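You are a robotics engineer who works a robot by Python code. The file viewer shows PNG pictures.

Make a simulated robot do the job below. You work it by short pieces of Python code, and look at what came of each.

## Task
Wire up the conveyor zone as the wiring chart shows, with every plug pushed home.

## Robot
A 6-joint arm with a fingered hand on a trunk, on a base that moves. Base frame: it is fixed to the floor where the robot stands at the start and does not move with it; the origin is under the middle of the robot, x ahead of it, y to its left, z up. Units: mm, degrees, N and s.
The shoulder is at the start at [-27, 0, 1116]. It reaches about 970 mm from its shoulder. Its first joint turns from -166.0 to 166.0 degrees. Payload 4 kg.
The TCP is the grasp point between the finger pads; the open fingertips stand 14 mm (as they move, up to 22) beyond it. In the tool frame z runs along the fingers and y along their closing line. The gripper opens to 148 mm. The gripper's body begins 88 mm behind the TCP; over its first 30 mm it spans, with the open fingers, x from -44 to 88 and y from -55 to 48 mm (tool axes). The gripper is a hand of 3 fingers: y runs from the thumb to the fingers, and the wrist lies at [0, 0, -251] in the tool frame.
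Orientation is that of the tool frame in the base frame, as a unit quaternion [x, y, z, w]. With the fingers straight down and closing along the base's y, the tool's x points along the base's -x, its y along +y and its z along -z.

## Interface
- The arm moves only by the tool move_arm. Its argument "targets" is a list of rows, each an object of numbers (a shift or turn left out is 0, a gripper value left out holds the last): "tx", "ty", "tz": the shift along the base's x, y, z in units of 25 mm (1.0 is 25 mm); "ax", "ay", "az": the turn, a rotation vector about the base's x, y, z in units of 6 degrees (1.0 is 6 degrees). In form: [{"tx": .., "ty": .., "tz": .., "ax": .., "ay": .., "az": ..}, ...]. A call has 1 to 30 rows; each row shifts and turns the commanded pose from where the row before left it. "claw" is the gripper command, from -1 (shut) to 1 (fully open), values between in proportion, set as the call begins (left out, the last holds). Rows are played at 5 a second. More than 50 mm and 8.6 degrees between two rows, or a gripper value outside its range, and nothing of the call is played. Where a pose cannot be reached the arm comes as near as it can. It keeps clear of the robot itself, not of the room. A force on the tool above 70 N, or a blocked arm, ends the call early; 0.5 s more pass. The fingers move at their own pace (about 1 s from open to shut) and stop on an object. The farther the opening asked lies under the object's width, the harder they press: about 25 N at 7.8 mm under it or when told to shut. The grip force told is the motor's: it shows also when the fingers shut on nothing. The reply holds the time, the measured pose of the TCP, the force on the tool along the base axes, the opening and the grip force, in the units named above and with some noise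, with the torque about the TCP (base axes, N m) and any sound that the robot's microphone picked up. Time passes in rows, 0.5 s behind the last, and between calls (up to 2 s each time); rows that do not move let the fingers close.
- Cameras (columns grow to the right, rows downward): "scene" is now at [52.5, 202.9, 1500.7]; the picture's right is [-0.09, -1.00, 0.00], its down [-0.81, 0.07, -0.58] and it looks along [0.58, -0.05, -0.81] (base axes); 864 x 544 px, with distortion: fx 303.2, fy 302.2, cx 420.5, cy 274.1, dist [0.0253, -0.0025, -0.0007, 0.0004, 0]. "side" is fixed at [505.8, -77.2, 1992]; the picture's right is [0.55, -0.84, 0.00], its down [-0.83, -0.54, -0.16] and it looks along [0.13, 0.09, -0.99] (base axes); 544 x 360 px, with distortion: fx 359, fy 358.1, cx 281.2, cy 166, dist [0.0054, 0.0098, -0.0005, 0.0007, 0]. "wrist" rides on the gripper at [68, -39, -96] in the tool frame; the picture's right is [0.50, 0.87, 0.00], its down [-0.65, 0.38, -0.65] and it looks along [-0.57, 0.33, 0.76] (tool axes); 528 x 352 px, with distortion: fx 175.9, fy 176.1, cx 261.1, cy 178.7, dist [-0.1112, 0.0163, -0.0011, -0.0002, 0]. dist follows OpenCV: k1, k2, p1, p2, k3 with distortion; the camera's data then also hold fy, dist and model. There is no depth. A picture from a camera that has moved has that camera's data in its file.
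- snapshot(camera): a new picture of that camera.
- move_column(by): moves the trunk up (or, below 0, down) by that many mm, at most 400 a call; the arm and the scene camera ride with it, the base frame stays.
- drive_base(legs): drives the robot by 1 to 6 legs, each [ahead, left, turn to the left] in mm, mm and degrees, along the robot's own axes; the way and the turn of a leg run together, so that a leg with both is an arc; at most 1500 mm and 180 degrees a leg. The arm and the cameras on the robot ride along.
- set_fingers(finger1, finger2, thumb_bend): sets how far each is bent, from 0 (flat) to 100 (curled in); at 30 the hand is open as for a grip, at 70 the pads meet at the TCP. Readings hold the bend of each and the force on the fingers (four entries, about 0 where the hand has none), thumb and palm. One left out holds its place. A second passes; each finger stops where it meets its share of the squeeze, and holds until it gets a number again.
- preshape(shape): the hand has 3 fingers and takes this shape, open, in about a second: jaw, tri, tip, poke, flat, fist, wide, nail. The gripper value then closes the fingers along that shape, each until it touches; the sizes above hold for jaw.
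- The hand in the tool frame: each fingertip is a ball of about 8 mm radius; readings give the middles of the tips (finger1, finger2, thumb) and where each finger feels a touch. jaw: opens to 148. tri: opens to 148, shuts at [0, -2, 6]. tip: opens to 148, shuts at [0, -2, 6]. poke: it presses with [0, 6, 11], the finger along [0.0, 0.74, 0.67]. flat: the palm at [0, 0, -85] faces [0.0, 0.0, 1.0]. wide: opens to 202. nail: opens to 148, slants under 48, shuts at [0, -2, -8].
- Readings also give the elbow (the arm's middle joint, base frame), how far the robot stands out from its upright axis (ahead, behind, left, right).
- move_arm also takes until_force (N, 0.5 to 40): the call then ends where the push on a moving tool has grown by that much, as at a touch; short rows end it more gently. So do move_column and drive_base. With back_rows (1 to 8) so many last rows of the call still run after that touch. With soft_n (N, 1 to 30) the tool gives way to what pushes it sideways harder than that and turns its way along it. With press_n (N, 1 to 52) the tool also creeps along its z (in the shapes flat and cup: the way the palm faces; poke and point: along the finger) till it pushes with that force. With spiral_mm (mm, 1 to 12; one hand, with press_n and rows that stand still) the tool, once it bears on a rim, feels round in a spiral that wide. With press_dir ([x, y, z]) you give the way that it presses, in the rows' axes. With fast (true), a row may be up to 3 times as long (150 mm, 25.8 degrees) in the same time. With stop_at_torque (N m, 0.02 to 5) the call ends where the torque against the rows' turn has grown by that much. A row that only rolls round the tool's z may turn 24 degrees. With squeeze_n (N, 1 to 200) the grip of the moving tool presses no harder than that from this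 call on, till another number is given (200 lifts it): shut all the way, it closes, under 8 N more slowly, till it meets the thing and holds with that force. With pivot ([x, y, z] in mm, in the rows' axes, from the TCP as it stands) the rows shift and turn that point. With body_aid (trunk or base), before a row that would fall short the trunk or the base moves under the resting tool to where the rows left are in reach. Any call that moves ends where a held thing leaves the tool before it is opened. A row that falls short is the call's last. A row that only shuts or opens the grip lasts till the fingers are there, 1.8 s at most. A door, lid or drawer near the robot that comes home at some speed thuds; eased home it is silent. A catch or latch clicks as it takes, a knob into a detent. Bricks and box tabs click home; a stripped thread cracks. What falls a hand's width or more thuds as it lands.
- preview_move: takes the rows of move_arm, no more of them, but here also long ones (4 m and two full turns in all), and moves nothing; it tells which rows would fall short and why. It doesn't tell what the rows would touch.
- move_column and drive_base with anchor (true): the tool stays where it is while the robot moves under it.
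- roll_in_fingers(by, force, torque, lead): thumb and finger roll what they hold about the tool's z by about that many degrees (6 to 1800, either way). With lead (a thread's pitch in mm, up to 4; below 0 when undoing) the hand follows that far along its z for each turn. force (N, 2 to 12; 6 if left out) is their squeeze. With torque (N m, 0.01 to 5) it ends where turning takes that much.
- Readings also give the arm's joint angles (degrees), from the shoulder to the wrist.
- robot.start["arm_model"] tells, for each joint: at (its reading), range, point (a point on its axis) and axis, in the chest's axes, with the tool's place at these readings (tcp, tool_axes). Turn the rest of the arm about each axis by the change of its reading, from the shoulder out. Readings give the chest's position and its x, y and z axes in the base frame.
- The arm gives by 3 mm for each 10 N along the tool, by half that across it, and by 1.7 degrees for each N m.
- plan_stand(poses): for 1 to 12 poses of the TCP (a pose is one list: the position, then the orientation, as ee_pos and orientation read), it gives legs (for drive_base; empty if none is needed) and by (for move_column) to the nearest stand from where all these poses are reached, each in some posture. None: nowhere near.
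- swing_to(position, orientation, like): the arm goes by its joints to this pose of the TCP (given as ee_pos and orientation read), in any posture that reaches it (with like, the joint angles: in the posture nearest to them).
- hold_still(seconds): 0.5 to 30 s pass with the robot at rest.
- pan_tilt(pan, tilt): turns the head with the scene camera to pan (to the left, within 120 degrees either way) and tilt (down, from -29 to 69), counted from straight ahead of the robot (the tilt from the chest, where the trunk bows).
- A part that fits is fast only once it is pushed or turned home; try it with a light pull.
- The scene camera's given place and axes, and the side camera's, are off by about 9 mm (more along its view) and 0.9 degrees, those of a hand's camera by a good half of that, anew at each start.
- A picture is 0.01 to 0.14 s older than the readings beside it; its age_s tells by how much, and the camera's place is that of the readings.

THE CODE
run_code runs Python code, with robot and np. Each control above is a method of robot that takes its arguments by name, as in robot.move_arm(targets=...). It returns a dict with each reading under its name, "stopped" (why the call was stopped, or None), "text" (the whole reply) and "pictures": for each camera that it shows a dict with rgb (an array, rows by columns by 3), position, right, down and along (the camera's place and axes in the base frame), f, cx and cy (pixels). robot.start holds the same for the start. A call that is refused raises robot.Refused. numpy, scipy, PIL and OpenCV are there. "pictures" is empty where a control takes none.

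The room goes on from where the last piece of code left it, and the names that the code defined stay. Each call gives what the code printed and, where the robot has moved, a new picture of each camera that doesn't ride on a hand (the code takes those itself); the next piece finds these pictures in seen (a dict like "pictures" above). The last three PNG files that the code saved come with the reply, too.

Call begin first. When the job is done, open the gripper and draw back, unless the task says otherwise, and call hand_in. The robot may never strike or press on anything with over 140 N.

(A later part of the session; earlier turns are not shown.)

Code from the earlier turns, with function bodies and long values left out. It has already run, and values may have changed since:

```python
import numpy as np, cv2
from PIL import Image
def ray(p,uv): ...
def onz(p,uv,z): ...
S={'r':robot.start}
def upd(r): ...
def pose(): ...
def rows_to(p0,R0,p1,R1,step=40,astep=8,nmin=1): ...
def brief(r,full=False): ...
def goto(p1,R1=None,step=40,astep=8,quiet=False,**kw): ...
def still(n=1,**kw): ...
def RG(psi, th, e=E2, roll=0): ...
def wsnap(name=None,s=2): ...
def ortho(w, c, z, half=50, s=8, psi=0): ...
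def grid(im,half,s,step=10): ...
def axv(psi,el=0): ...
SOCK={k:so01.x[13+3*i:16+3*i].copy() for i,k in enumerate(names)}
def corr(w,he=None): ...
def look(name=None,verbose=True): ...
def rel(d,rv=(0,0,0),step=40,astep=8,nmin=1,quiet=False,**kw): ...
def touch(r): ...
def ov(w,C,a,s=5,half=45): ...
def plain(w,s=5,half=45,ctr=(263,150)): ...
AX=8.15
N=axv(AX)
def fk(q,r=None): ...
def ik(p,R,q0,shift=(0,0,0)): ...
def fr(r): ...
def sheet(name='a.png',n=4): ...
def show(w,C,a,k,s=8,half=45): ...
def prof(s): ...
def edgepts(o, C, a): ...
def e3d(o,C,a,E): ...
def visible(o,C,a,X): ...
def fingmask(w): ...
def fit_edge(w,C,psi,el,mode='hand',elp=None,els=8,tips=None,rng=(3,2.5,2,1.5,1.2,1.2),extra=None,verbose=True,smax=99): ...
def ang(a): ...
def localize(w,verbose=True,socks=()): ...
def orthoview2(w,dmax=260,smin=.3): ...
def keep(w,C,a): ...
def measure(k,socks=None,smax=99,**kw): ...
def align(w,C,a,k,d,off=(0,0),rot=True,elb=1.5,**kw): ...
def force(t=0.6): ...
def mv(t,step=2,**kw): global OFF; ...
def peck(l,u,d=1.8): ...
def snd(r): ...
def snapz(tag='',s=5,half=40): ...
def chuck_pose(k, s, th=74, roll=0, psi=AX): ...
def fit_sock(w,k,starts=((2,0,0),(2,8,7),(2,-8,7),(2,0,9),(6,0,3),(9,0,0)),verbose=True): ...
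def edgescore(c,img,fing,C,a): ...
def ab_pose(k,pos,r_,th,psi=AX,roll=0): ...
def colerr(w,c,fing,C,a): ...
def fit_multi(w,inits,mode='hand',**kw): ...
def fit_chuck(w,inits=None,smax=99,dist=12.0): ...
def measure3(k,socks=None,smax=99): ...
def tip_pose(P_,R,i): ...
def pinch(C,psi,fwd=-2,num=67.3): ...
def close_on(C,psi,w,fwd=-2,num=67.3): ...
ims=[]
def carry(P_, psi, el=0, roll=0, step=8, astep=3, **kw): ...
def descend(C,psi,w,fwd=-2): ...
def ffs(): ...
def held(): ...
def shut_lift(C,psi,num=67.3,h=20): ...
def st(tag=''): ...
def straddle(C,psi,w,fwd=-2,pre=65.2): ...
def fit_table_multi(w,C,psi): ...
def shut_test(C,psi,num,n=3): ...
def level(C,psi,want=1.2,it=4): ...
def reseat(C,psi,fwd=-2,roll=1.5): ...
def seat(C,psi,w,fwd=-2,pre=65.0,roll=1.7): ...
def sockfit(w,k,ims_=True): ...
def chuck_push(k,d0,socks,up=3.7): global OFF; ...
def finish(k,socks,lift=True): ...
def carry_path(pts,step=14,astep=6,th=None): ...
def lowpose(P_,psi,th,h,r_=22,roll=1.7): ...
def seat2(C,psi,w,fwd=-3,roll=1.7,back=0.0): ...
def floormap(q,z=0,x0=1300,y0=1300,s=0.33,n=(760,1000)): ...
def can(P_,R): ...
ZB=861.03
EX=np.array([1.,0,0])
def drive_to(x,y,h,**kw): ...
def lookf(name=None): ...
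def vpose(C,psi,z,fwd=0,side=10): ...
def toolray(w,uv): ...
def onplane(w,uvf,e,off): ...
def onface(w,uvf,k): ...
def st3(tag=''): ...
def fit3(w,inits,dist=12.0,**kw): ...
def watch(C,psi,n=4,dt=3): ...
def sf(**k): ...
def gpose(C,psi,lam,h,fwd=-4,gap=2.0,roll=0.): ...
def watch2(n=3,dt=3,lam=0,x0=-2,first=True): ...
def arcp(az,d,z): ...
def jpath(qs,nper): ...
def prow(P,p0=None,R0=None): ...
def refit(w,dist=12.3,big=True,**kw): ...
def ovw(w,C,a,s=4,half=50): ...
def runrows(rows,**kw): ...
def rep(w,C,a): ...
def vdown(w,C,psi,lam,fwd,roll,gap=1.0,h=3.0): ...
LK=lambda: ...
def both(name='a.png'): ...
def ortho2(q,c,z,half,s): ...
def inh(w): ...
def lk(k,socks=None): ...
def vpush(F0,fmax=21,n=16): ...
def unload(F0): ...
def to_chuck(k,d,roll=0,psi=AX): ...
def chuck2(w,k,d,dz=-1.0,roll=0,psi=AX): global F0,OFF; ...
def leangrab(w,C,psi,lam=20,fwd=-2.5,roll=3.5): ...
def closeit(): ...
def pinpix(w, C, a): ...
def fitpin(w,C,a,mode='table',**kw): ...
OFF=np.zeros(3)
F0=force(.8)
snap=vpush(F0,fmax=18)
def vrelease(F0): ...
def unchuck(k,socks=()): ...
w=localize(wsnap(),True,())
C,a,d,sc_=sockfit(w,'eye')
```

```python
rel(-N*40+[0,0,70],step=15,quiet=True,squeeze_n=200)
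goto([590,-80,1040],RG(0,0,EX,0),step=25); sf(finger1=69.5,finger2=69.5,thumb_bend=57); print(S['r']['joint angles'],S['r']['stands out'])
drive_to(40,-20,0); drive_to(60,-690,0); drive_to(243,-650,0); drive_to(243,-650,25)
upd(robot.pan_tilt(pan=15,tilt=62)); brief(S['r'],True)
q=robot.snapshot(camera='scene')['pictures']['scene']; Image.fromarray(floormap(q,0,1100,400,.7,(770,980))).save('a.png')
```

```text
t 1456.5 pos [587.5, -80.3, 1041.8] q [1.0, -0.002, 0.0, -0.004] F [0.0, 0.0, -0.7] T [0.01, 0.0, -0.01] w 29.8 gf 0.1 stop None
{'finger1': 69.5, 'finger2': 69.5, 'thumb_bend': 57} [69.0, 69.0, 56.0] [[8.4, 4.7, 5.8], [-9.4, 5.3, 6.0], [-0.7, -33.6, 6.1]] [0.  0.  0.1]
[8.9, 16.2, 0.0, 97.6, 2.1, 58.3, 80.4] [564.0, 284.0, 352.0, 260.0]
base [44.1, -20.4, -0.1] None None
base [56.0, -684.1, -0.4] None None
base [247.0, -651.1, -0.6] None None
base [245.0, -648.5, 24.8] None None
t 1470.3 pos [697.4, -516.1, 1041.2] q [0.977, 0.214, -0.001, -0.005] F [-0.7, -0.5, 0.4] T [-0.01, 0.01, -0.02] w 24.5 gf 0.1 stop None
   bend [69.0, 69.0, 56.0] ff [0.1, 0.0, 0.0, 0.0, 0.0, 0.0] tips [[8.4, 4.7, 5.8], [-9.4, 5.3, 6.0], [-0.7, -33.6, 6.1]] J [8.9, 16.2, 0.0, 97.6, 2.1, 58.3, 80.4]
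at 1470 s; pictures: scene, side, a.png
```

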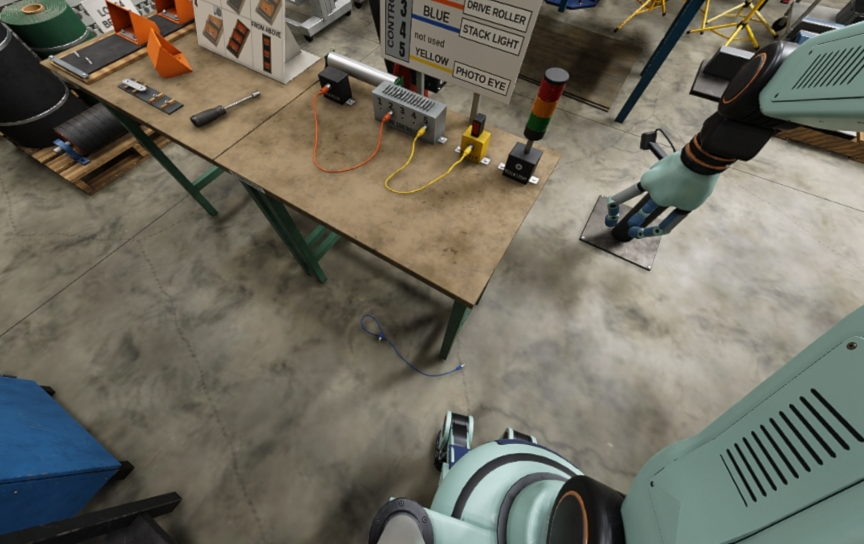

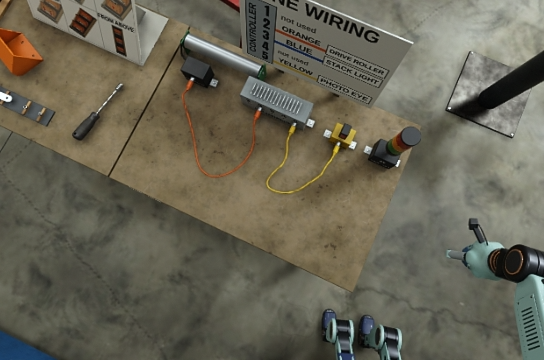

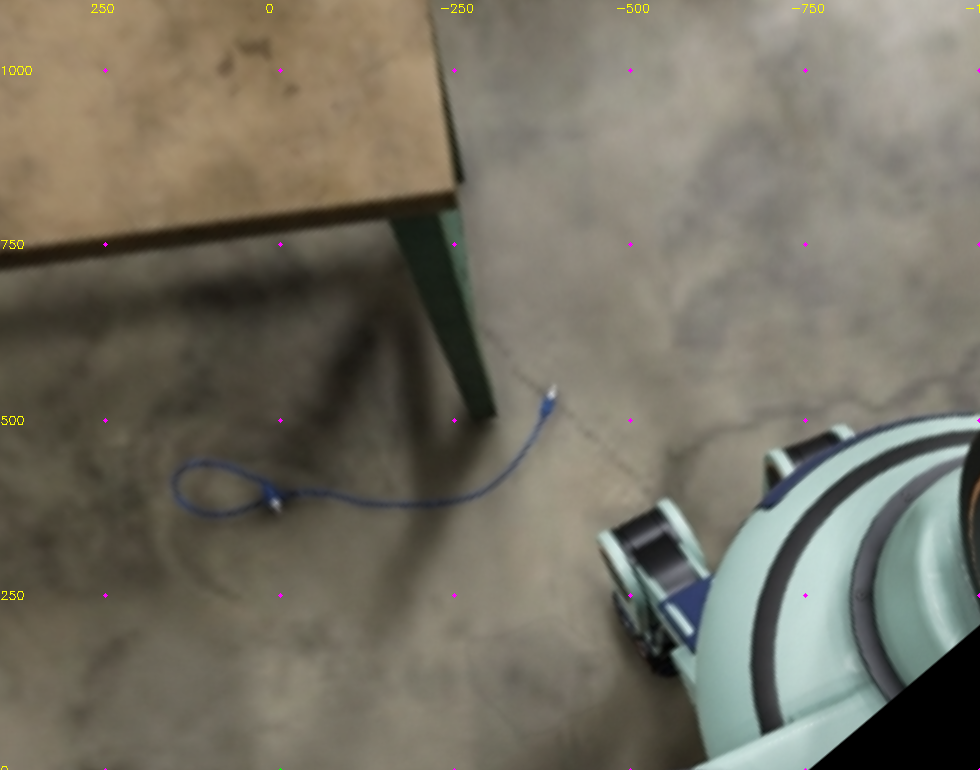

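```python
ZT=0.; LK=lookf; COL='blue'
q0=np.array(S['r']['joint angles']); p,R=pose(); sh=p-fk(q0)[0]; b=np.array(S['r']['robot x, y, heading'])
qa,e=ik(arcp(-35,470,900),RG(b[2]-35-40,0,EX,0),[30,30,0,100,0,40,130],sh); print(qa.round(0),e)
qb,e=ik(arcp(-35,440,620),RG(b[2]-35-50,0,EX,0),qa,sh); print(qb.round(0),e)
r=runrows(prow(jpath([q0,qa,qb],[10,8]))); brief(r,True)
r=upd(robot.move_column(by=-267)); brief(r,True); print(r['elbow'],r['stands out'])
q0=np.array(S['r']['joint angles']); p,R=pose(); sh=p-fk(q0)[0]
C=np.array([535,-392,7.3]); psi=-25
for ps in (-25,155):
  for h in (40,0):
    p1,R1=gpose(C,ps,0,h,fwd=4,gap=1,roll=3); qq,e=ik(p1,R1,[-12,110,0,45,20,10,140 if ps<0 else -40],sh); print(ps,h,p1.round(0),qq.round(0),e)
```

```text
[ 34.  29.   0. 106.   7.  39. 126.] 4.578229549698617e-13
[ 31.  64.   0.  99.  22.  11. 122.] 4.670346884787142e-13
t 1474.3 pos [678.1, -726.8, 618.9] q [0.865, -0.502, -0.002, 0.001] F [0.2, -0.2, 0.4] T [-0.04, 0.0, -0.01] w 24.5 gf 0.0 stop None
   bend [69.0, 69.0, 56.0] ff [0.0, 0.0, 0.0, 0.1, 0.0, 0.0] tips [[8.4, 4.7, 5.8], [-9.4, 5.3, 6.0], [-0.7, -33.6, 6.1]] J [31.1, 64.0, 0.0, 98.6, 21.7, 11.5, 123.0]
t 1477.9 pos [677.2, -725.3, 354.3] q [0.865, -0.502, -0.001, 0.0] F [-0.4, 0.1, 0.4] T [0.02, -0.02, -0.02] w 24.5 gf 0.0 stop None
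   bend [69.0, 69.0, 56.0] ff [0.0, 0.1, 0.0, 0.0, 0.0, 0.0] tips [[8.4, 4.7, 5.8], [-9.4, 5.3, 6.0], [-0.7, -33.6, 6.1]] J [31.0, 58.5, 0.0, 101.2, 41.0, 11.0, 104.5]
[595.9, -678.7, 937.7] [437.0, 307.0, 350.0, 345.0]
-25 40 [ 534. -404.   55.] [-10. 103.   0.  58. -27.   2. 177.] 4.263183573664975e-13
-25 0 [ 534. -404.   15.] [-10. 113.   0.  42.  -6.   9. 156.] 7.349441219672754e-13
155 40 [ 536. -380.   55.] [-14. 106.   0.  47. -17.  16. -11.] 5.35485628292035e-13
155 0 [ 536. -380.   15.] [-13. 121.   0.  19. -10.  29. -18.] 1.0037818633307907e-11
at 1478 s; pictures: scene, side
```

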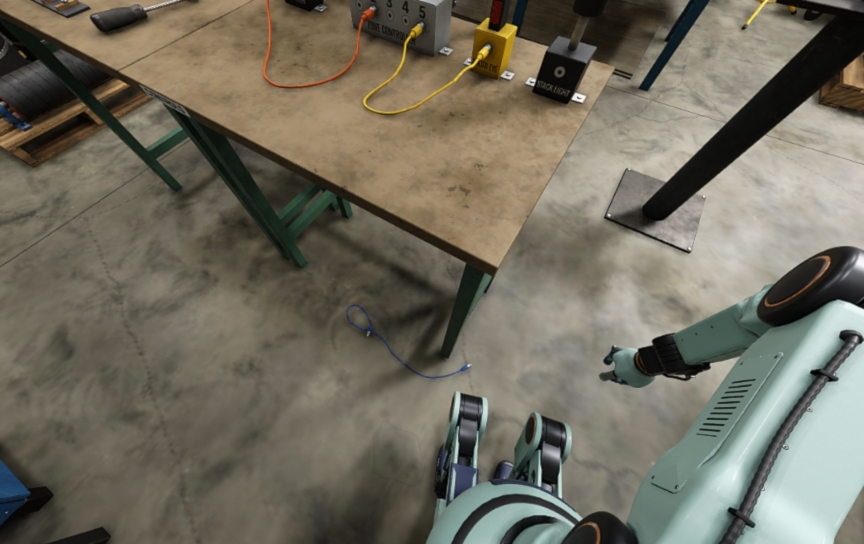

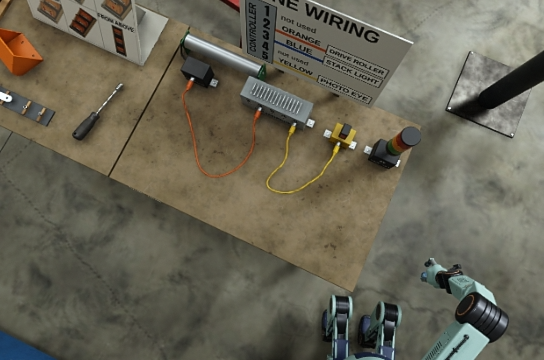

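```python
q1=np.array([28,103,0,57,5,8,135.]); q2=np.array([3,104,0,56,-3,8,148.])
for qq in (q1,q2): pp,RR=fk(qq); print((pp+sh).round(0),np.round(ang(RR.apply(EX))))
rows=prow(jpath([q0,q1,q2],[14,10])); print(robot.preview_move(targets=rows)['text'])
r=runrows(rows); brief(r,True); print(r['elbow'])
w=lookf('w.png'); Image.fromarray(grid(ortho(w,C,7.3,100,4,0),100,4,20)).save('a.png')
```

```text
[ 629. -755.   72.] [-52.   4.]
[ 584. -522.   52.] [-33.  -0.]
every row is in reach
fingertips at the last pose, as now bent (base frame): [[589.0, -533.0, 45.0], [574.0, -523.0, 45.0], [602.0, -496.0, 43.0]]
t 1483.0 pos [584.3, -523.7, 51.7] q [0.959, -0.283, -0.008, 0.02] F [0.1, 0.5, 0.2] T [0.04, 0.04, -0.03] w 24.5 gf 0.0 stop None
   bend [69.0, 69.0, 56.0] ff [0.1, 0.1, 0.0, 0.0, 0.0, 0.0] tips [[8.4, 4.7, 5.8], [-9.4, 5.3, 6.0], [-0.7, -33.6, 6.1]] J [2.9, 104.0, 0.0, 56.0, -3.4, 8.2, 148.5]
[518.8, -538.1, 641.0]
at 1484 s; pictures: scene, side, w.png, a.png
```

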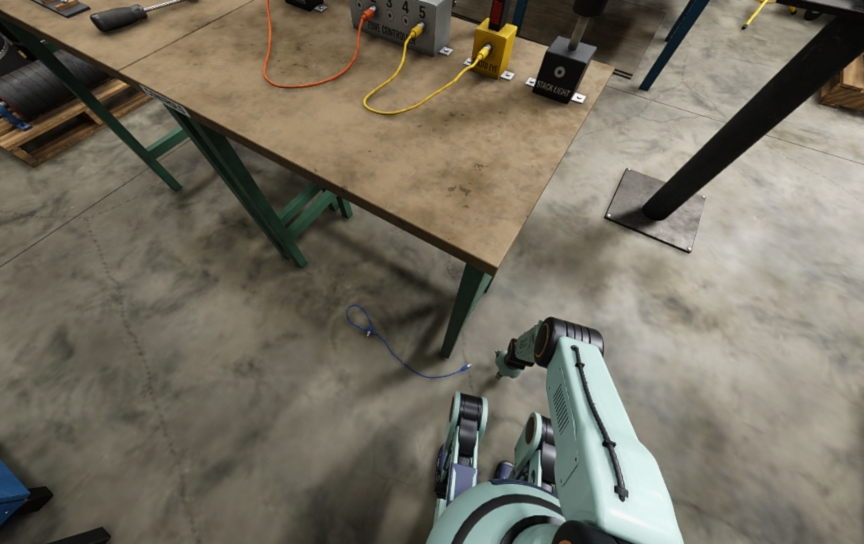

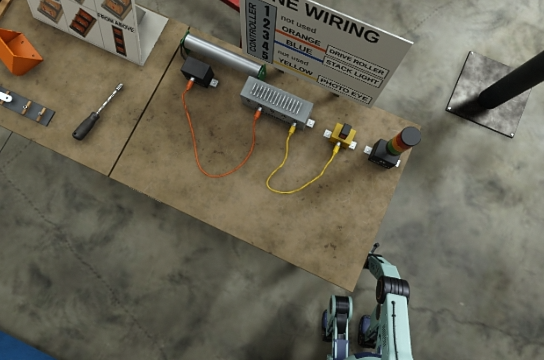

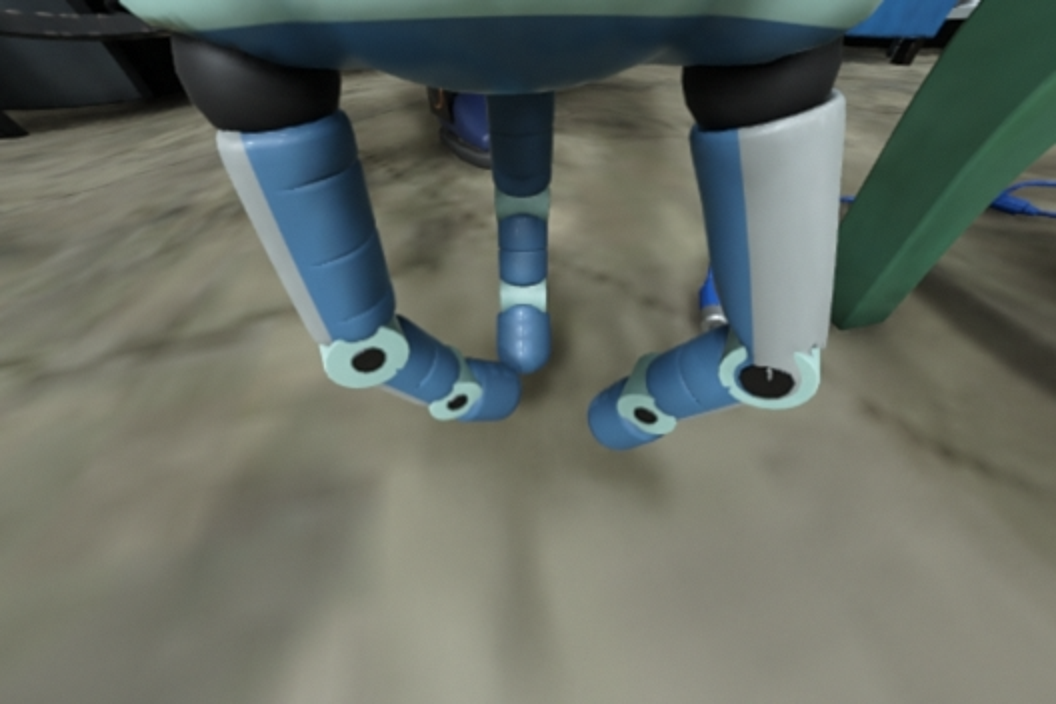

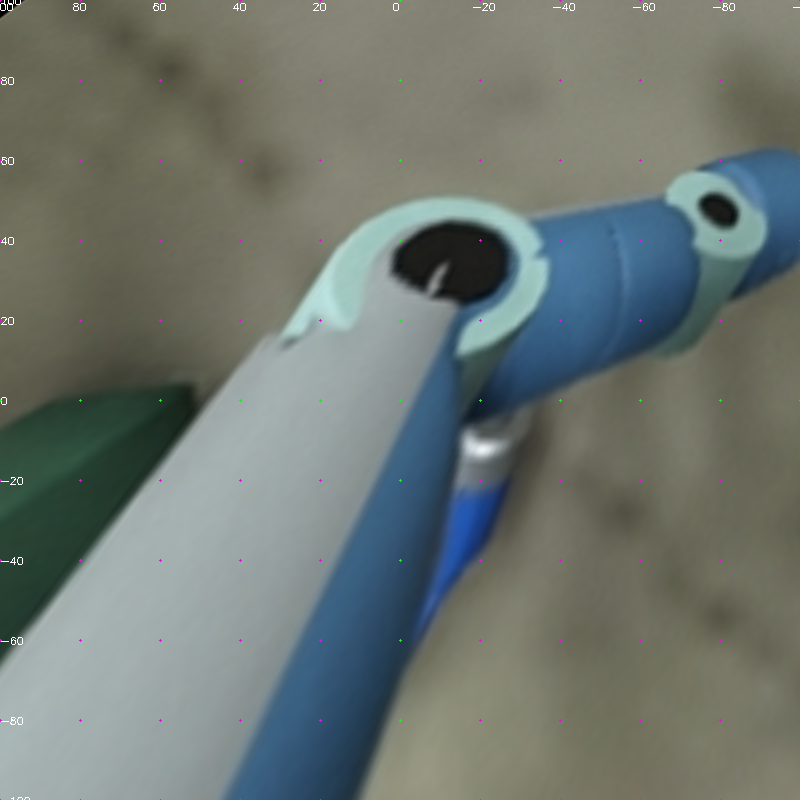

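```python
C=np.array([503,-408,7.3]); psi=-22
q0=np.array(S['r']['joint angles']); p,R=pose(); sh=p-fk(q0)[0]
for off,h in ((40,22),(0,22),(0,0)):
    p1,R1=gpose(C-axv(psi+90)*off,psi,0,h,fwd=7,gap=1,roll=4); qq,e=ik(p1,R1,[-12,110,0,45,0,5,150],sh); print(off,h,p1.round(0),qq.round(0),e)
c=corr(w)
for uv in ((836,327),(884,322)): print(onz(c,(527-uv[0]/2,351-uv[1]/2),0))
```

```text
40 22 [ 490. -458.   37.] [ -8. 106.   0.  66.  -3.  -9. 147.] 2.770833335272119e-10
0 22 [ 505. -421.   37.] [-10. 106.   0.  60.   6.  -3. 141.] 1.3239430072057057e-10
0 0 [ 505. -421.   15.] [-10. 111.   0.  52.  63.  -0.  84.] 1.3416562672870588e-10
[ 530.68 -331.37    0.  ]
[ 529.11 -292.46    0.  ]
at 1484 s; pictures: none, as the robot has not moved
```

```python
for lam in (-6,0,6,10):
  for ro in (1,4,7):
    out=[]
    for h in (20,0):
        p1,R1=gpose(C,psi,lam,h,fwd=5,gap=1,roll=ro); qq,e=ik(p1,R1,[-12,110,0,55,0,-6,147],sh); out.append(str(qq.round(0)[[0,1,3,4,5,6]].astype(int)))
    print(lam,ro,*out)
```

```text
-6 1 [ -9 108  53  24   8 122] [ -9 113  45  17  12 129]
-6 4 [  -8  107   56 -121   -6  265] [ -8 112  48  40   8 105]
-6 7 [ -7 107  58 -82  -7 225] [  -7  112   50 -106   -8  249]
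0 1 [-11 107  57 -59   3 207] [-11 111  50 -27   5 174]
0 4 [-11 106  60   7  -3 140] [-11 111  52  46  -1 101]
0 7 [-10 106  62 -11  -8 158] [-10 111  55 -18  -5 164]
6 1 [-14 107  60  66  -9  85] [-14 111  52  84  -8  66]
6 4 [-13 107  62  37 -11 113] [-13 111  55  48  -9 102]
6 7 [-13 107  64  20 -14 130] [-12 111  57  24 -11 125]
10 1 [-16 107  60  63 -14  90] [-16 112  53  74 -13  78]
10 4 [-15 107  62  44 -15 109] [-15 111  56  51 -14 101]
10 7 [-15 107  64  29 -18 122] [-14 111  58  34 -16 118]
at 1484 s; pictures: none, as the robot has not moved
```

```python
p1,R1=gpose(C,psi,5,22,fwd=5,gap=1,roll=5); qa,e=ik(p1,R1,[-12,107,0,62,30,-11,118],sh); print(qa.round(0))
qm=np.array([-2,104,0,62,10,-6,135.]); P=jpath([q0,qm,qa],[8,8]); print([tuple(pp.round(0).astype(int).tolist()) for pp,RR in P[::2]])
rows=prow(P); print(robot.preview_move(targets=rows)['text'])
r=runrows(rows,until_force=5); brief(r,True); print(r['elbow'])
w=lookf('w.png'); C,a=fit_table_multi(w,C,psi); C,a=fit_table_multi(w,C,ang(a)[0]); psi=ang(a)[0]; rep(w,C,a)
Image.fromarray(np.hstack([ov(w,C,a,6,50),plain(w,3,100)])).save('a.png')
```

```text
[-13. 106.   0.  63.  27. -11. 123.]
[(582, -517, 51), (577, -505, 49), (572, -495, 48), (568, -486, 47), (559, -474, 46), (544, -456, 43), (528, -441, 41), (511, -427, 39)]
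every row is in reach
fingertips at the last pose, as now bent (base frame): [[510.0, -428.0, 31.0], [494.0, -421.0, 29.0], [516.0, -389.0, 33.0]]
t 1489.5 pos [503.2, -420.3, 35.8] q [0.979, -0.196, 0.051, -0.034] F [0.0, -0.2, 0.4] T [0.04, 0.02, 0.0] w 24.5 gf 0.1 stop None
   bend [69.0, 69.0, 56.0] ff [0.1, 0.1, 0.0, 0.0, 0.0, 0.1] tips [[8.4, 4.7, 5.8], [-9.4, 5.3, 6.0], [-0.7, -33.6, 6.1]] J [-12.6, 106.3, 0.0, 62.4, 27.8, -10.4, 121.8]
[465.8, -464.3, 632.6]
   scores [1.33, 0.48, 0.45, 0.29, 0.2, -0.09]
C [ 508.88 -410.12    7.23] psi -21.2 el -0.0 tips axial [-10.2  -0.7] dist [26.5, 34.4] up [21.5 25.5] n 162 rms 0.36 sd [0.1 0.1 0.1 0.3 0.2]
   scores [1.39, 1.38, 1.36, 1.33, 1.29, 1.25]
C [ 510.08 -410.58    7.25] psi -21.3 el -0.0 tips axial [-11.5  -2.1] dist [26.4, 34.4] up [21.5 25.5] n 162 rms 0.29 sd [0.1 0.1 0.1 0.3 0.2]
   axial [  6.3 -11.5  -2.1] left [-15.3 -15.5  23.1] z [30.5 28.7 32.7]
at 1490 s; pictures: scene, side, w.png, a.png
```

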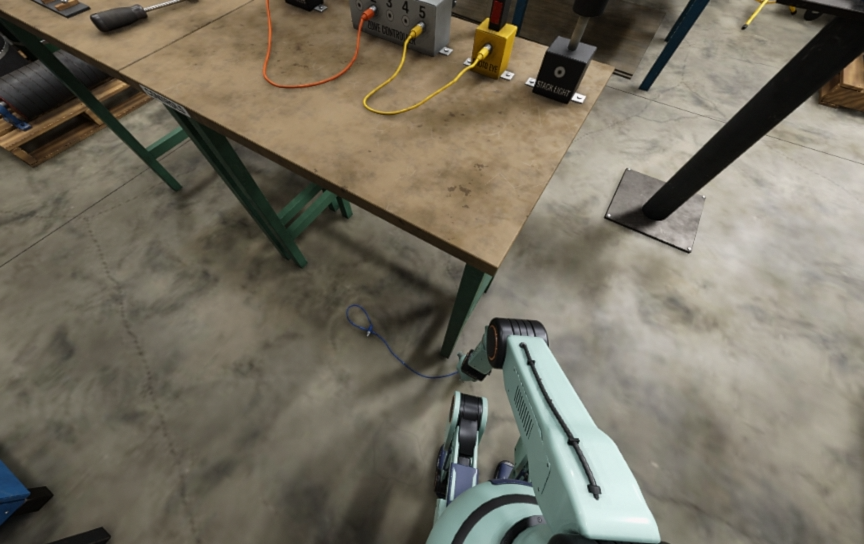

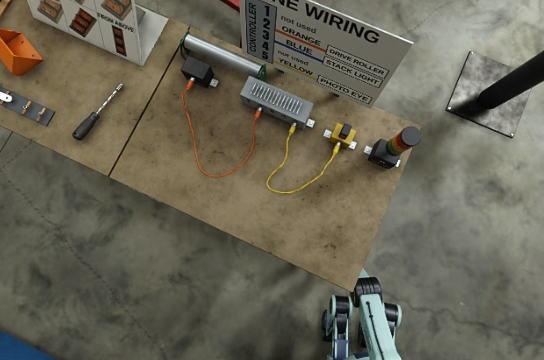

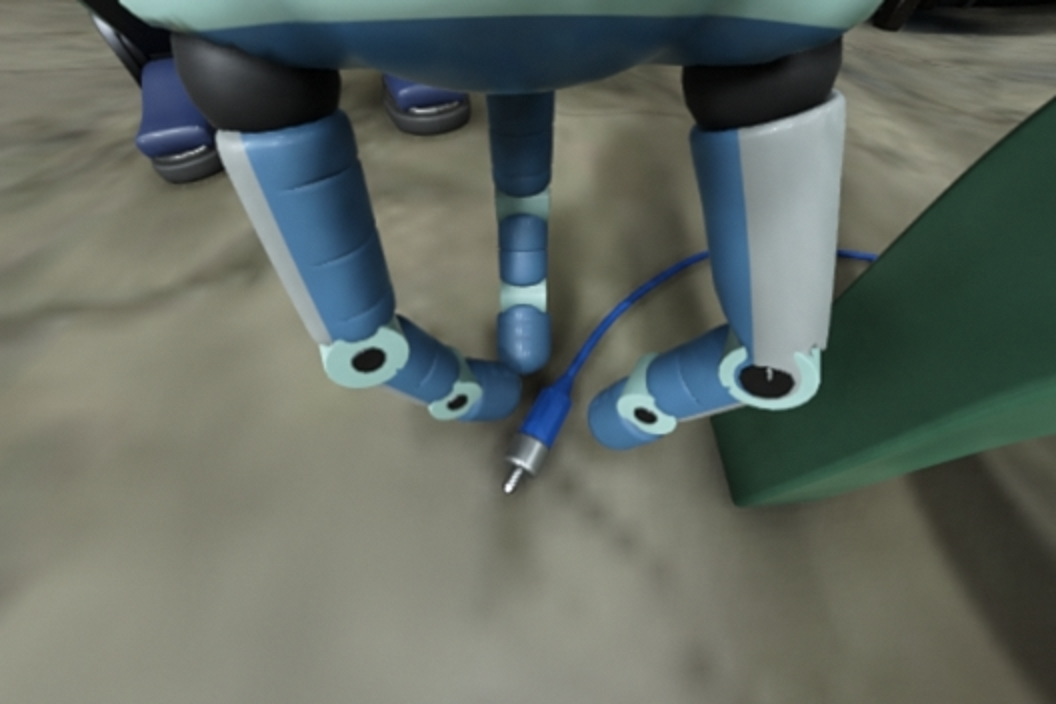

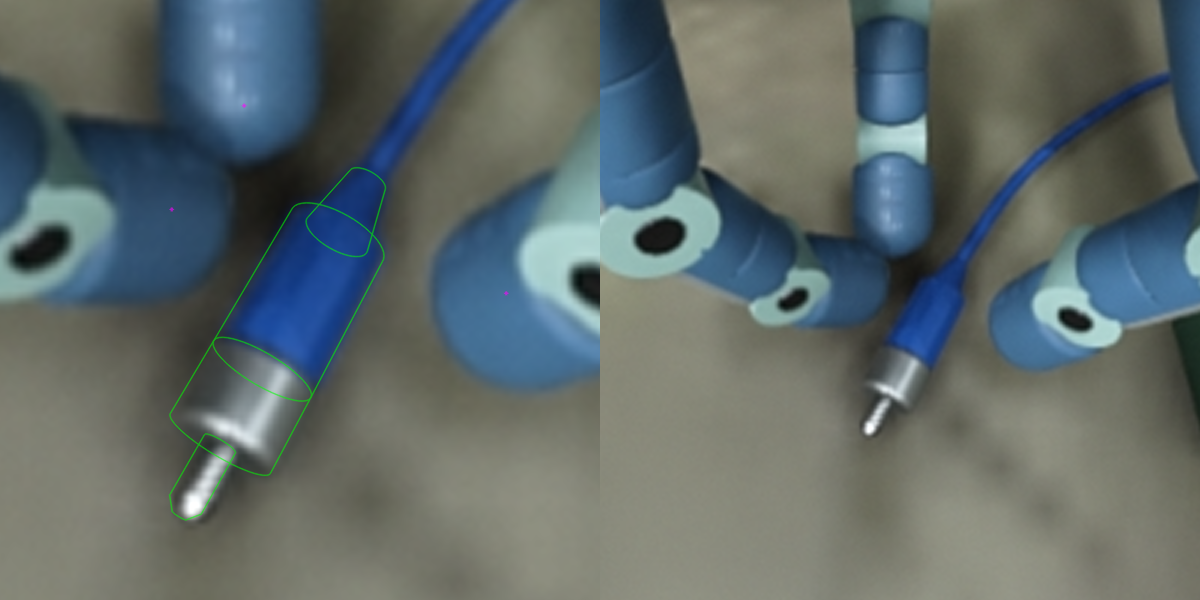

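```python
ims.clear(); w,C,a=vdown(w,C,psi,4,2.5,4); psi=ang(a)[0]; print(touch(S['r']),S['r']['joint angles'])
if ffs()[2]<.5:
    sf(thumb_bend=69); still(3); st3('closed'); print(touch(S['r']))
    rel([0,0,15],step=5,quiet=True); w=lookf(); st3(); print(touch(S['r'])); ims.append(plain(w,4,50,(265,152))); w0=w
sheet('a.png',2)
```

```text
ff [0.  0.1 0.1]
[507.6, -422.0, 17.9] [-0.38 -0.1   0.06] [0.1 0.1 0.1]
[507.5, -422.1, 17.9] [-0.46  0.05  0.72] [0.  0.1 0. ]
[507.0, -422.2, 17.1] [-0.39  0.46  0.21] [0.1 0.1 0. ]
[506.6, -421.2, 15.2] [-0.83  0.01  0.63] [0.  2.2 0. ]
down 1495.7 F [-1.8, 0.0, 0.9] ff [0.1 1.6 0. ] bend [69.0, 69.0, 56.0] tips [[8.4, 4.7, 5.8], [-7.4, 4.8, 6.0], [-0.7, -33.6, 6.1]] z [ 9.8  8.3 11.4] None
   scores [1.39, 1.38, 1.3, 1.29, 1.29, 0.94]
C [ 509.9  -411.08    7.25] psi -21.5 el -0.1 tips axial [-4.8  1.5] dist [15.0, 23.9] up [1.8 4.9] n 141 rms 0.32 sd [0.1 0.1 0.1 0.3 0.2]
   axial [10.9 -4.8  1.5] left [-14.8 -14.9  23.4] z [10.4  9.  12.1]
['touch: [-, [-5.0, 8.2, 15.7], -]'] [-12.0, 110.5, 0.0, 54.2, 47.1, -6.1, 100.4]
{'thumb_bend': 69} [67.0, 67.0, 69.0] [[9.3, 9.9, 7.0], [-8.9, 10.5, 6.6], [1.1, -13.0, 8.1]] [10.1 18.2 23.2]
closed 1497.8 F [-0.1, -1.7, 1.9] ff [12.2 10.1 21.3] bend [68.0, 68.0, 67.0] tips [[7.8, 6.8, 5.5], [-9.1, 6.9, 5.8], [0.0, -16.3, 7.8]] z [10.3  8.6  9. ] None
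['touch: [[9.0, 2.1, 7.8], [-9.2, 2.0, 7.3], [-0.3, -12.1, 7.6]]']
 1499.2 F [-0.6, -0.5, -0.9] ff [11.4 10.3 21.4] bend [69.0, 68.0, 67.0] tips [[7.8, 6.8, 5.5], [-9.1, 6.9, 5.8], [0.0, -16.3, 7.8]] z [25.3 23.6 24. ] None
['touch: [[9.1, 2.2, 8.3], [-9.4, 2.7, 8.8], [0.0, -12.5, 9.0]]']
at 1499 s; pictures: scene, side, a.png
```

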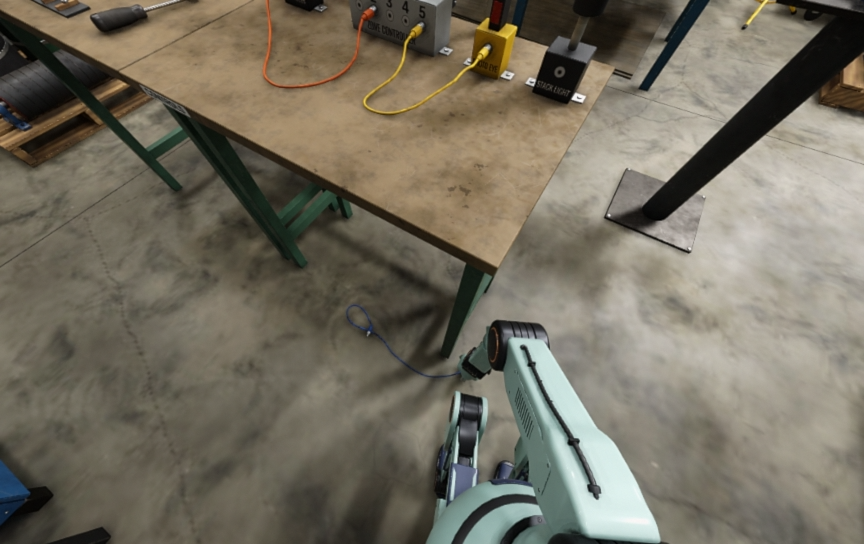

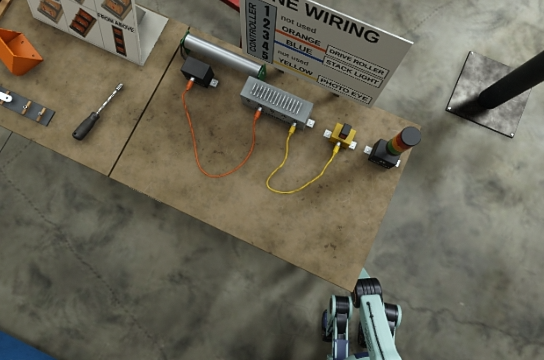

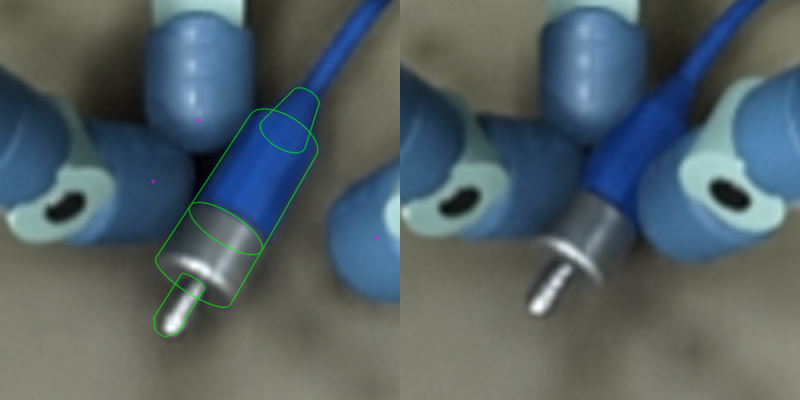

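```python
q0=np.array(S['r']['joint angles']); p,R=pose(); sh=p-fk(q0)[0]
qm=np.array([-2,104,0,62,12,-6,135.]); q1=np.array([18,102,0,58,5,6,140.]); q2=np.array([38,85,0,70,5,14,130.]); q3=np.array([38,50,0,95,0,10,125.])
P=jpath([q0,qm,q1,q2,q3],[10,14,16,16]); print([tuple(pp.round(0).astype(int).tolist()) for pp,RR in P[::5]])
r=runrows(prow(P[:40])); brief(r,True)
ims.clear(); w=lookf(); print(touch(S['r'])); ims.append(plain(w0,6,35,(265,152))); ims.append(plain(w,6,35,(265,152))); sheet('a.png',2)
```

```text
[(513, -428, 32), (543, -458, 39), (571, -496, 47), (602, -555, 52), (626, -620, 61), (648, -683, 83), (671, -741, 122), (684, -802, 165), (697, -850, 217), (740, -849, 296), (769, -845, 377), (785, -837, 458)]
t 1508.2 pos [687.7, -849.4, 201.2] q [0.876, -0.479, 0.014, 0.064] F [0.3, 0.5, 0.0] T [0.03, 0.0, -0.05] w 9.5 gf 21.0 stop None
   bend [69.0, 68.0, 67.0] ff [10.9, 10.1, 0.0, 0.1, 20.8, 0.0] tips [[7.8, 6.8, 5.5], [-9.3, 6.3, 5.7], [0.1, -16.6, 6.8]] J [38.1, 85.3, 0.0, 69.3, 4.7, 14.8, 130.4]
['touch: [[8.9, 2.3, 8.4], [-8.2, 1.1, 7.6], [-0.5, -12.1, 9.2]]']
at 1509 s; pictures: scene, side, a.png
```

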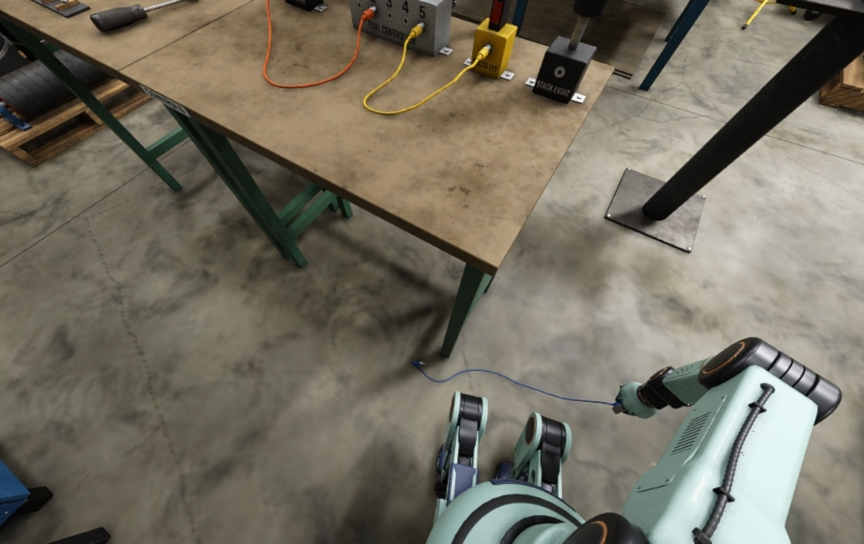

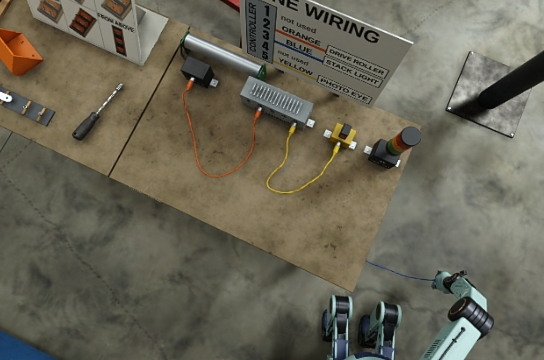

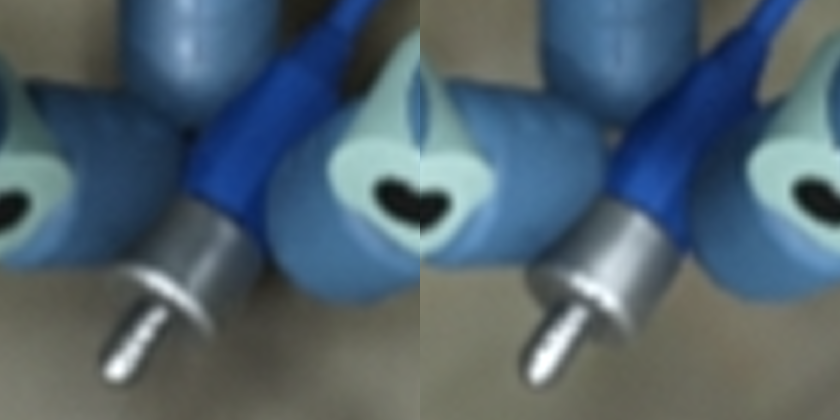

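```python
r=runrows(prow(jpath([np.array(S['r']['joint angles']),q3],[26])),until_force=None) if False else runrows(prow(jpath([np.array(S['r']['joint angles']),q3],[26]))); brief(r,True)
ims.clear(); w=lookf(); print(touch(S['r'])); ims.append(plain(w,6,35,(265,152)))
q=robot.snapshot(camera='scene')['pictures']['scene']; Image.fromarray(q['rgb']).save('b.png')
r=upd(robot.move_column(by=300)); brief(r,True); upd(robot.pan_tilt(pan=-20,tilt=55))
w=lookf(); print(touch(S['r'])); ims.append(plain(w,6,35,(265,152))); sheet('a.png',2)
```

```text
t 1515.1 pos [784.4, -837.0, 457.5] q [0.912, -0.385, 0.134, 0.046] F [0.1, -0.1, -0.2] T [0.0, 0.0, 0.0] w 9.2 gf 21.0 stop None
   bend [69.0, 69.0, 67.0] ff [10.7, 10.2, 0.1, 0.0, 20.6, 0.0] tips [[7.8, 6.8, 5.5], [-9.3, 6.3, 5.7], [0.1, -16.6, 6.8]] J [38.4, 50.0, 0.0, 95.3, 3.1, 9.5, 121.4]
['touch: [[8.8, 0.9, 7.8], [-9.3, 1.5, 8.3], [-0.3, -12.3, 8.9]]']
t 1520.9 pos [784.0, -838.1, 757.5] q [0.912, -0.386, 0.133, 0.046] F [0.0, -0.5, -1.3] T [-0.01, 0.0, 0.0] w 9.1 gf 20.6 stop None
   bend [69.0, 69.0, 67.0] ff [10.6, 10.0, 0.0, 0.0, 20.5, 0.0] tips [[8.5, 6.1, 5.7], [-9.3, 6.3, 5.7], [0.1, -16.6, 6.8]] J [38.9, 56.8, 0.0, 94.6, -22.6, 10.7, 144.4]
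['touch: [[9.2, 1.4, 8.5], [-9.2, 1.3, 8.0], [0.3, -12.2, 9.0]]']
at 1523 s; pictures: scene, side, b.png, a.png
```

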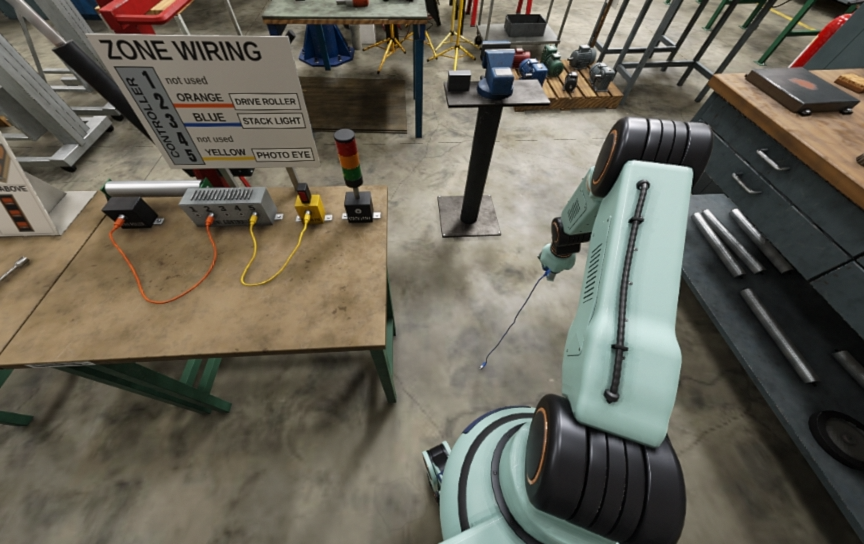

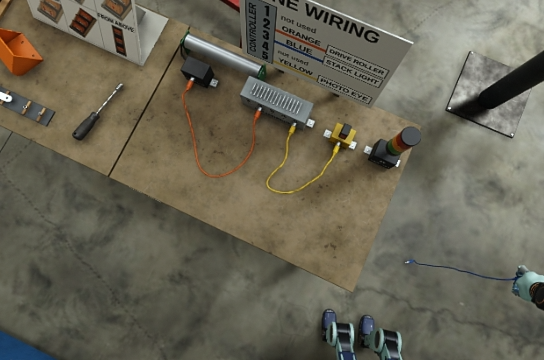

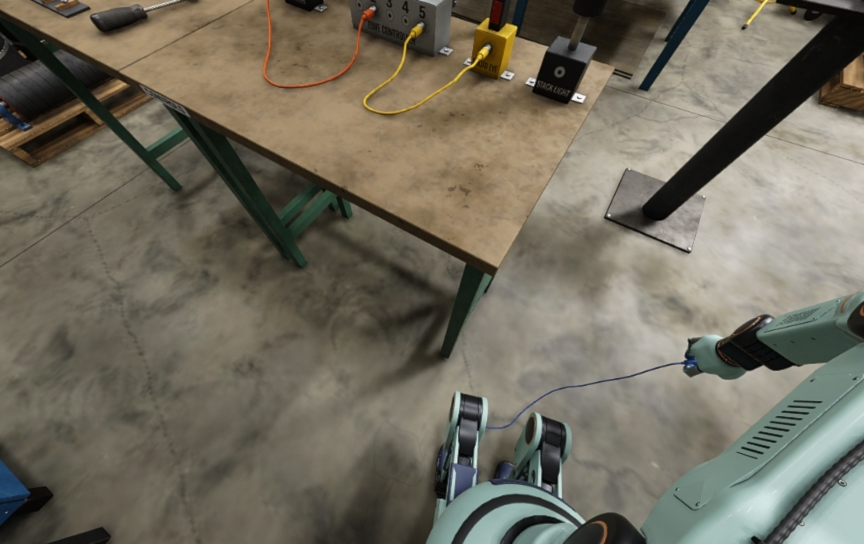

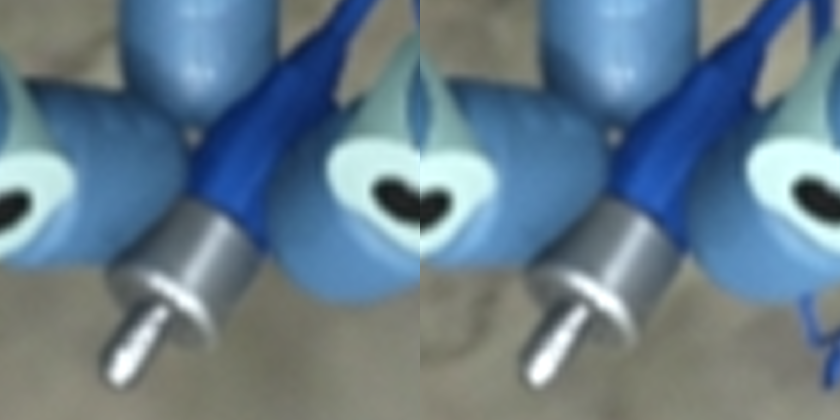

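```python
q0=np.array(S['r']['joint angles']); p,R=pose(); sh=p-fk(q0)[0]; b=np.array(S['r']['robot x, y, heading']); print(b,S['r']['trunk travel left (down, up)'])
qa,e=ik(arcp(-38,590,1200),RG(b[2]-38,50,EX,0),[36,0,0,95,0,20,90],sh); print(qa.round(0),e)
qb,e=ik(arcp(-30,520,1670),RG(b[2]-25,80,EX,0),[30,-30,0,80,0,40,90],sh); print(qb.round(0),e)
P=jpath([q0,qa,qb],[26,28]); print([tuple(pp.round(0).astype(int).tolist()) for pp,RR in P[::5]])
r=runrows(prow(P[:26])); brief(r,True); print(touch(r))
if ffs().min()>7:
    r=runrows(prow(P[26:])); brief(r,True)
ims.clear(); w=lookf(); print(touch(S['r'])); ims.append(plain(w,6,35,(265,152))); sheet('a.png',1); upd(robot.pan_tilt(pan=-20,tilt=35))
```

```text
[ 245.  -648.5   24.8] [-300.0, 17.0]
[ 38.   5.   0. 112.  18.   8.  75.] 2.156257838333034e-12
[ 40. -11.   0.  70.  25.  38.  71.] 1.6393321005162776e-09
[(791, -836, 776), (820, -830, 863), (837, -821, 950), (843, -810, 1037), (836, -798, 1121), (819, -783, 1200), (839, -777, 1282), (847, -766, 1368), (841, -752, 1455), (821, -733, 1541), (789, -711, 1623)]
t 1528.8 pos [821.2, -784.5, 1198.7] q [0.9, -0.104, 0.42, 0.048] F [0.0, -0.6, -1.3] T [0.03, 0.03, -0.01] w 8.9 gf 20.9 stop None
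   bend [69.0, 69.0, 67.0] ff [10.3, 10.0, 0.0, 0.0, 20.5, 0.0] tips [[8.5, 6.1, 5.7], [-9.3, 6.3, 5.7], [0.1, -16.6, 6.8]] J [38.6, 5.5, 0.0, 112.5, 19.7, 7.8, 73.1]
['touch: [[9.2, 2.6, 7.7], [-9.1, 0.5, 8.3], [0.1, -12.0, 9.0]]']
t 1535.0 pos [761.1, -694.0, 1670.7] q [0.767, 0.002, 0.641, 0.001] F [0.1, -0.5, -0.5] T [0.01, 0.02, 0.02] w 8.6 gf 20.6 stop None
   bend [69.0, 69.0, 67.0] ff [10.3, 10.3, 0.0, 0.0, 20.4, 0.1] tips [[7.1, 6.0, 5.8], [-9.3, 6.3, 5.7], [0.1, -16.6, 6.8]] J [39.7, -11.1, 0.0, 70.4, 24.7, 38.5, 71.1]
['touch: [[7.5, 0.6, 7.8], [-8.2, 1.0, 8.0], [-0.1, -12.2, 8.6]]']
at 1538 s; pictures: scene, side, a.png
```

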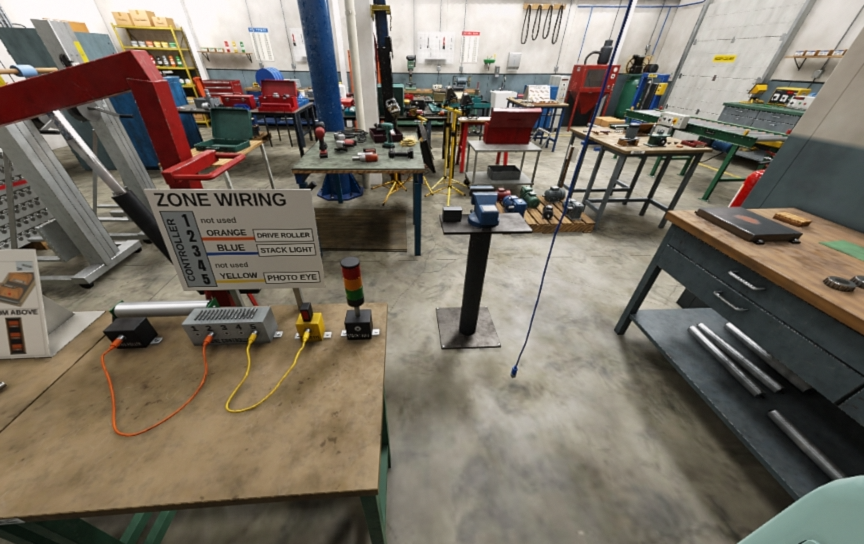

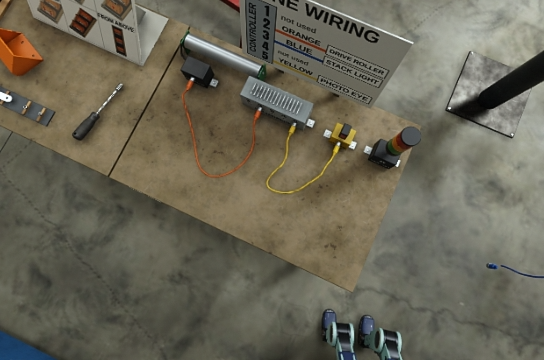

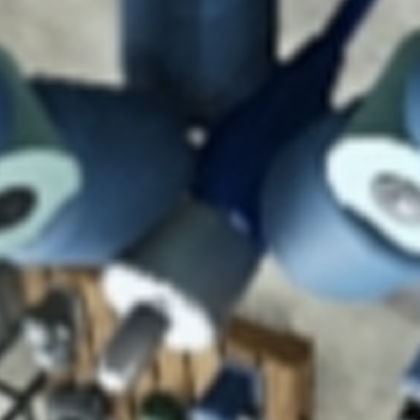

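```python
def tri2(v):
    A=np.zeros((3,3));B=np.zeros(3)
    for cam,uv in v:
        o,d=ray(cam,uv); d=d/np.linalg.norm(d); M=np.eye(3)-np.outer(d,d); A+=M;B+=M@o
    return np.linalg.solve(A,B)
E=tri2([(seen['scene'],(513,376)),(seen['side'],(487,266))]); print(E)
if E[2]>885:
    drive_to(245,-649,0); print(ffs()); drive_to(60,-690,0); print(ffs()); drive_to(45,-400,0); print(ffs()); drive_to(45,-20,0); drive_to(115,-10,0); print(ffs(),touch(S['r']))
    upd(robot.pan_tilt(pan=-15,tilt=45)); brief(S['r'],True)
    w=lookf(); Image.fromarray(plain(w,6,35,(265,152))).save('a.png')
```

```text
[ 736.33 -656.06  896.64]
base [239.7, -649.1, 0.5] None None
[10.3 10.4 20.4]
base [62.8, -692.2, 0.5] None None
[10.3 10.2 20.4]
base [43.9, -393.1, 0.6] None None
[10.4 10.2 20.5]
base [44.9, -28.2, 0.3] None None
base [117.7, -4.7, 0.3] None None
[10.4 10.3 20.4] ['touch: [[7.4, 1.3, 7.1], [-8.3, 1.0, 8.3], [0.2, -11.1, 9.5]]']
t 1554.3 pos [570.7, -267.7, 1670.2] q [0.749, -0.166, 0.626, 0.14] F [-1.0, 0.9, -1.2] T [-0.02, 0.01, -0.03] w 8.3 gf 20.3 stop None
   bend [69.0, 69.0, 67.0] ff [10.4, 10.3, 0.0, 0.0, 20.4, 0.0] tips [[7.1, 6.0, 5.8], [-9.3, 6.3, 5.7], [0.1, -16.6, 6.8]] J [39.4, -11.2, 0.0, 70.5, 23.7, 38.2, 72.0]
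at 1555 s; pictures: scene, side, a.png
```

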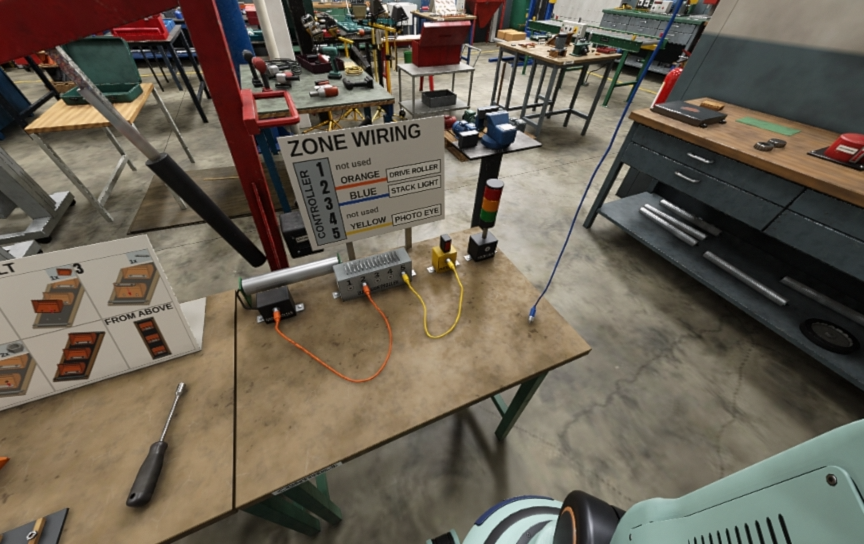

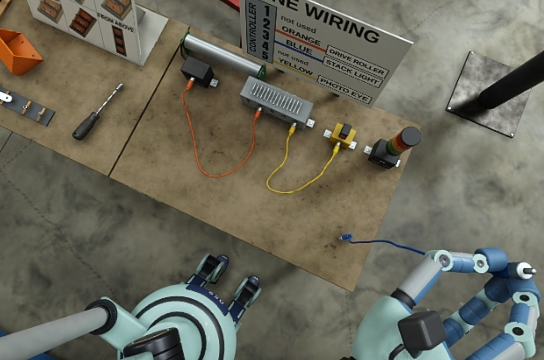

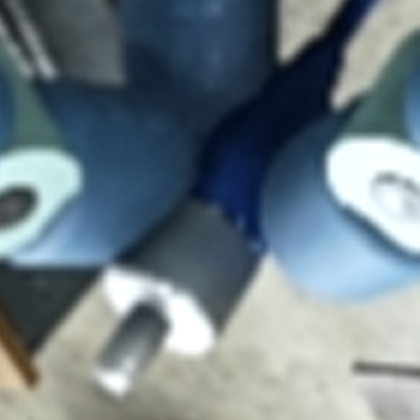

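```python
ZT=ZB; LK=lambda: look(verbose=False)
print(robot.preview_move(targets=rows_to(*pose(),np.array([700,-235,1600.]),RG(-15,80,EX,0),40))['text'])
goto([690,-235,1660],RG(-15,80,EX,0),step=6); upd(robot.hold_still(seconds=2)); goto([690,-235,1575],RG(-15,78,EX,0),step=4); upd(robot.hold_still(seconds=1)); print(ffs()); q,s_=both()
```

```text
every row is in reach
fingertips at the last pose, as now bent (base frame): [[705.0, -242.0, 1605.0], [702.0, -241.0, 1589.0], [710.0, -221.0, 1598.0]]
t 1560.6 pos [690.5, -234.3, 1658.9] q [0.759, -0.098, 0.638, 0.085] F [0.4, 0.6, -0.9] T [0.05, -0.02, 0.01] w 8.2 gf 20.5 stop None
t 1567.6 pos [690.3, -235.0, 1575.3] q [0.771, -0.102, 0.623, 0.078] F [-0.9, -0.6, -0.6] T [0.02, 0.01, 0.01] w 8.4 gf 20.2 stop None
[10.4 10.3 20.3]
at 1569 s; pictures: scene, side, a.png
```

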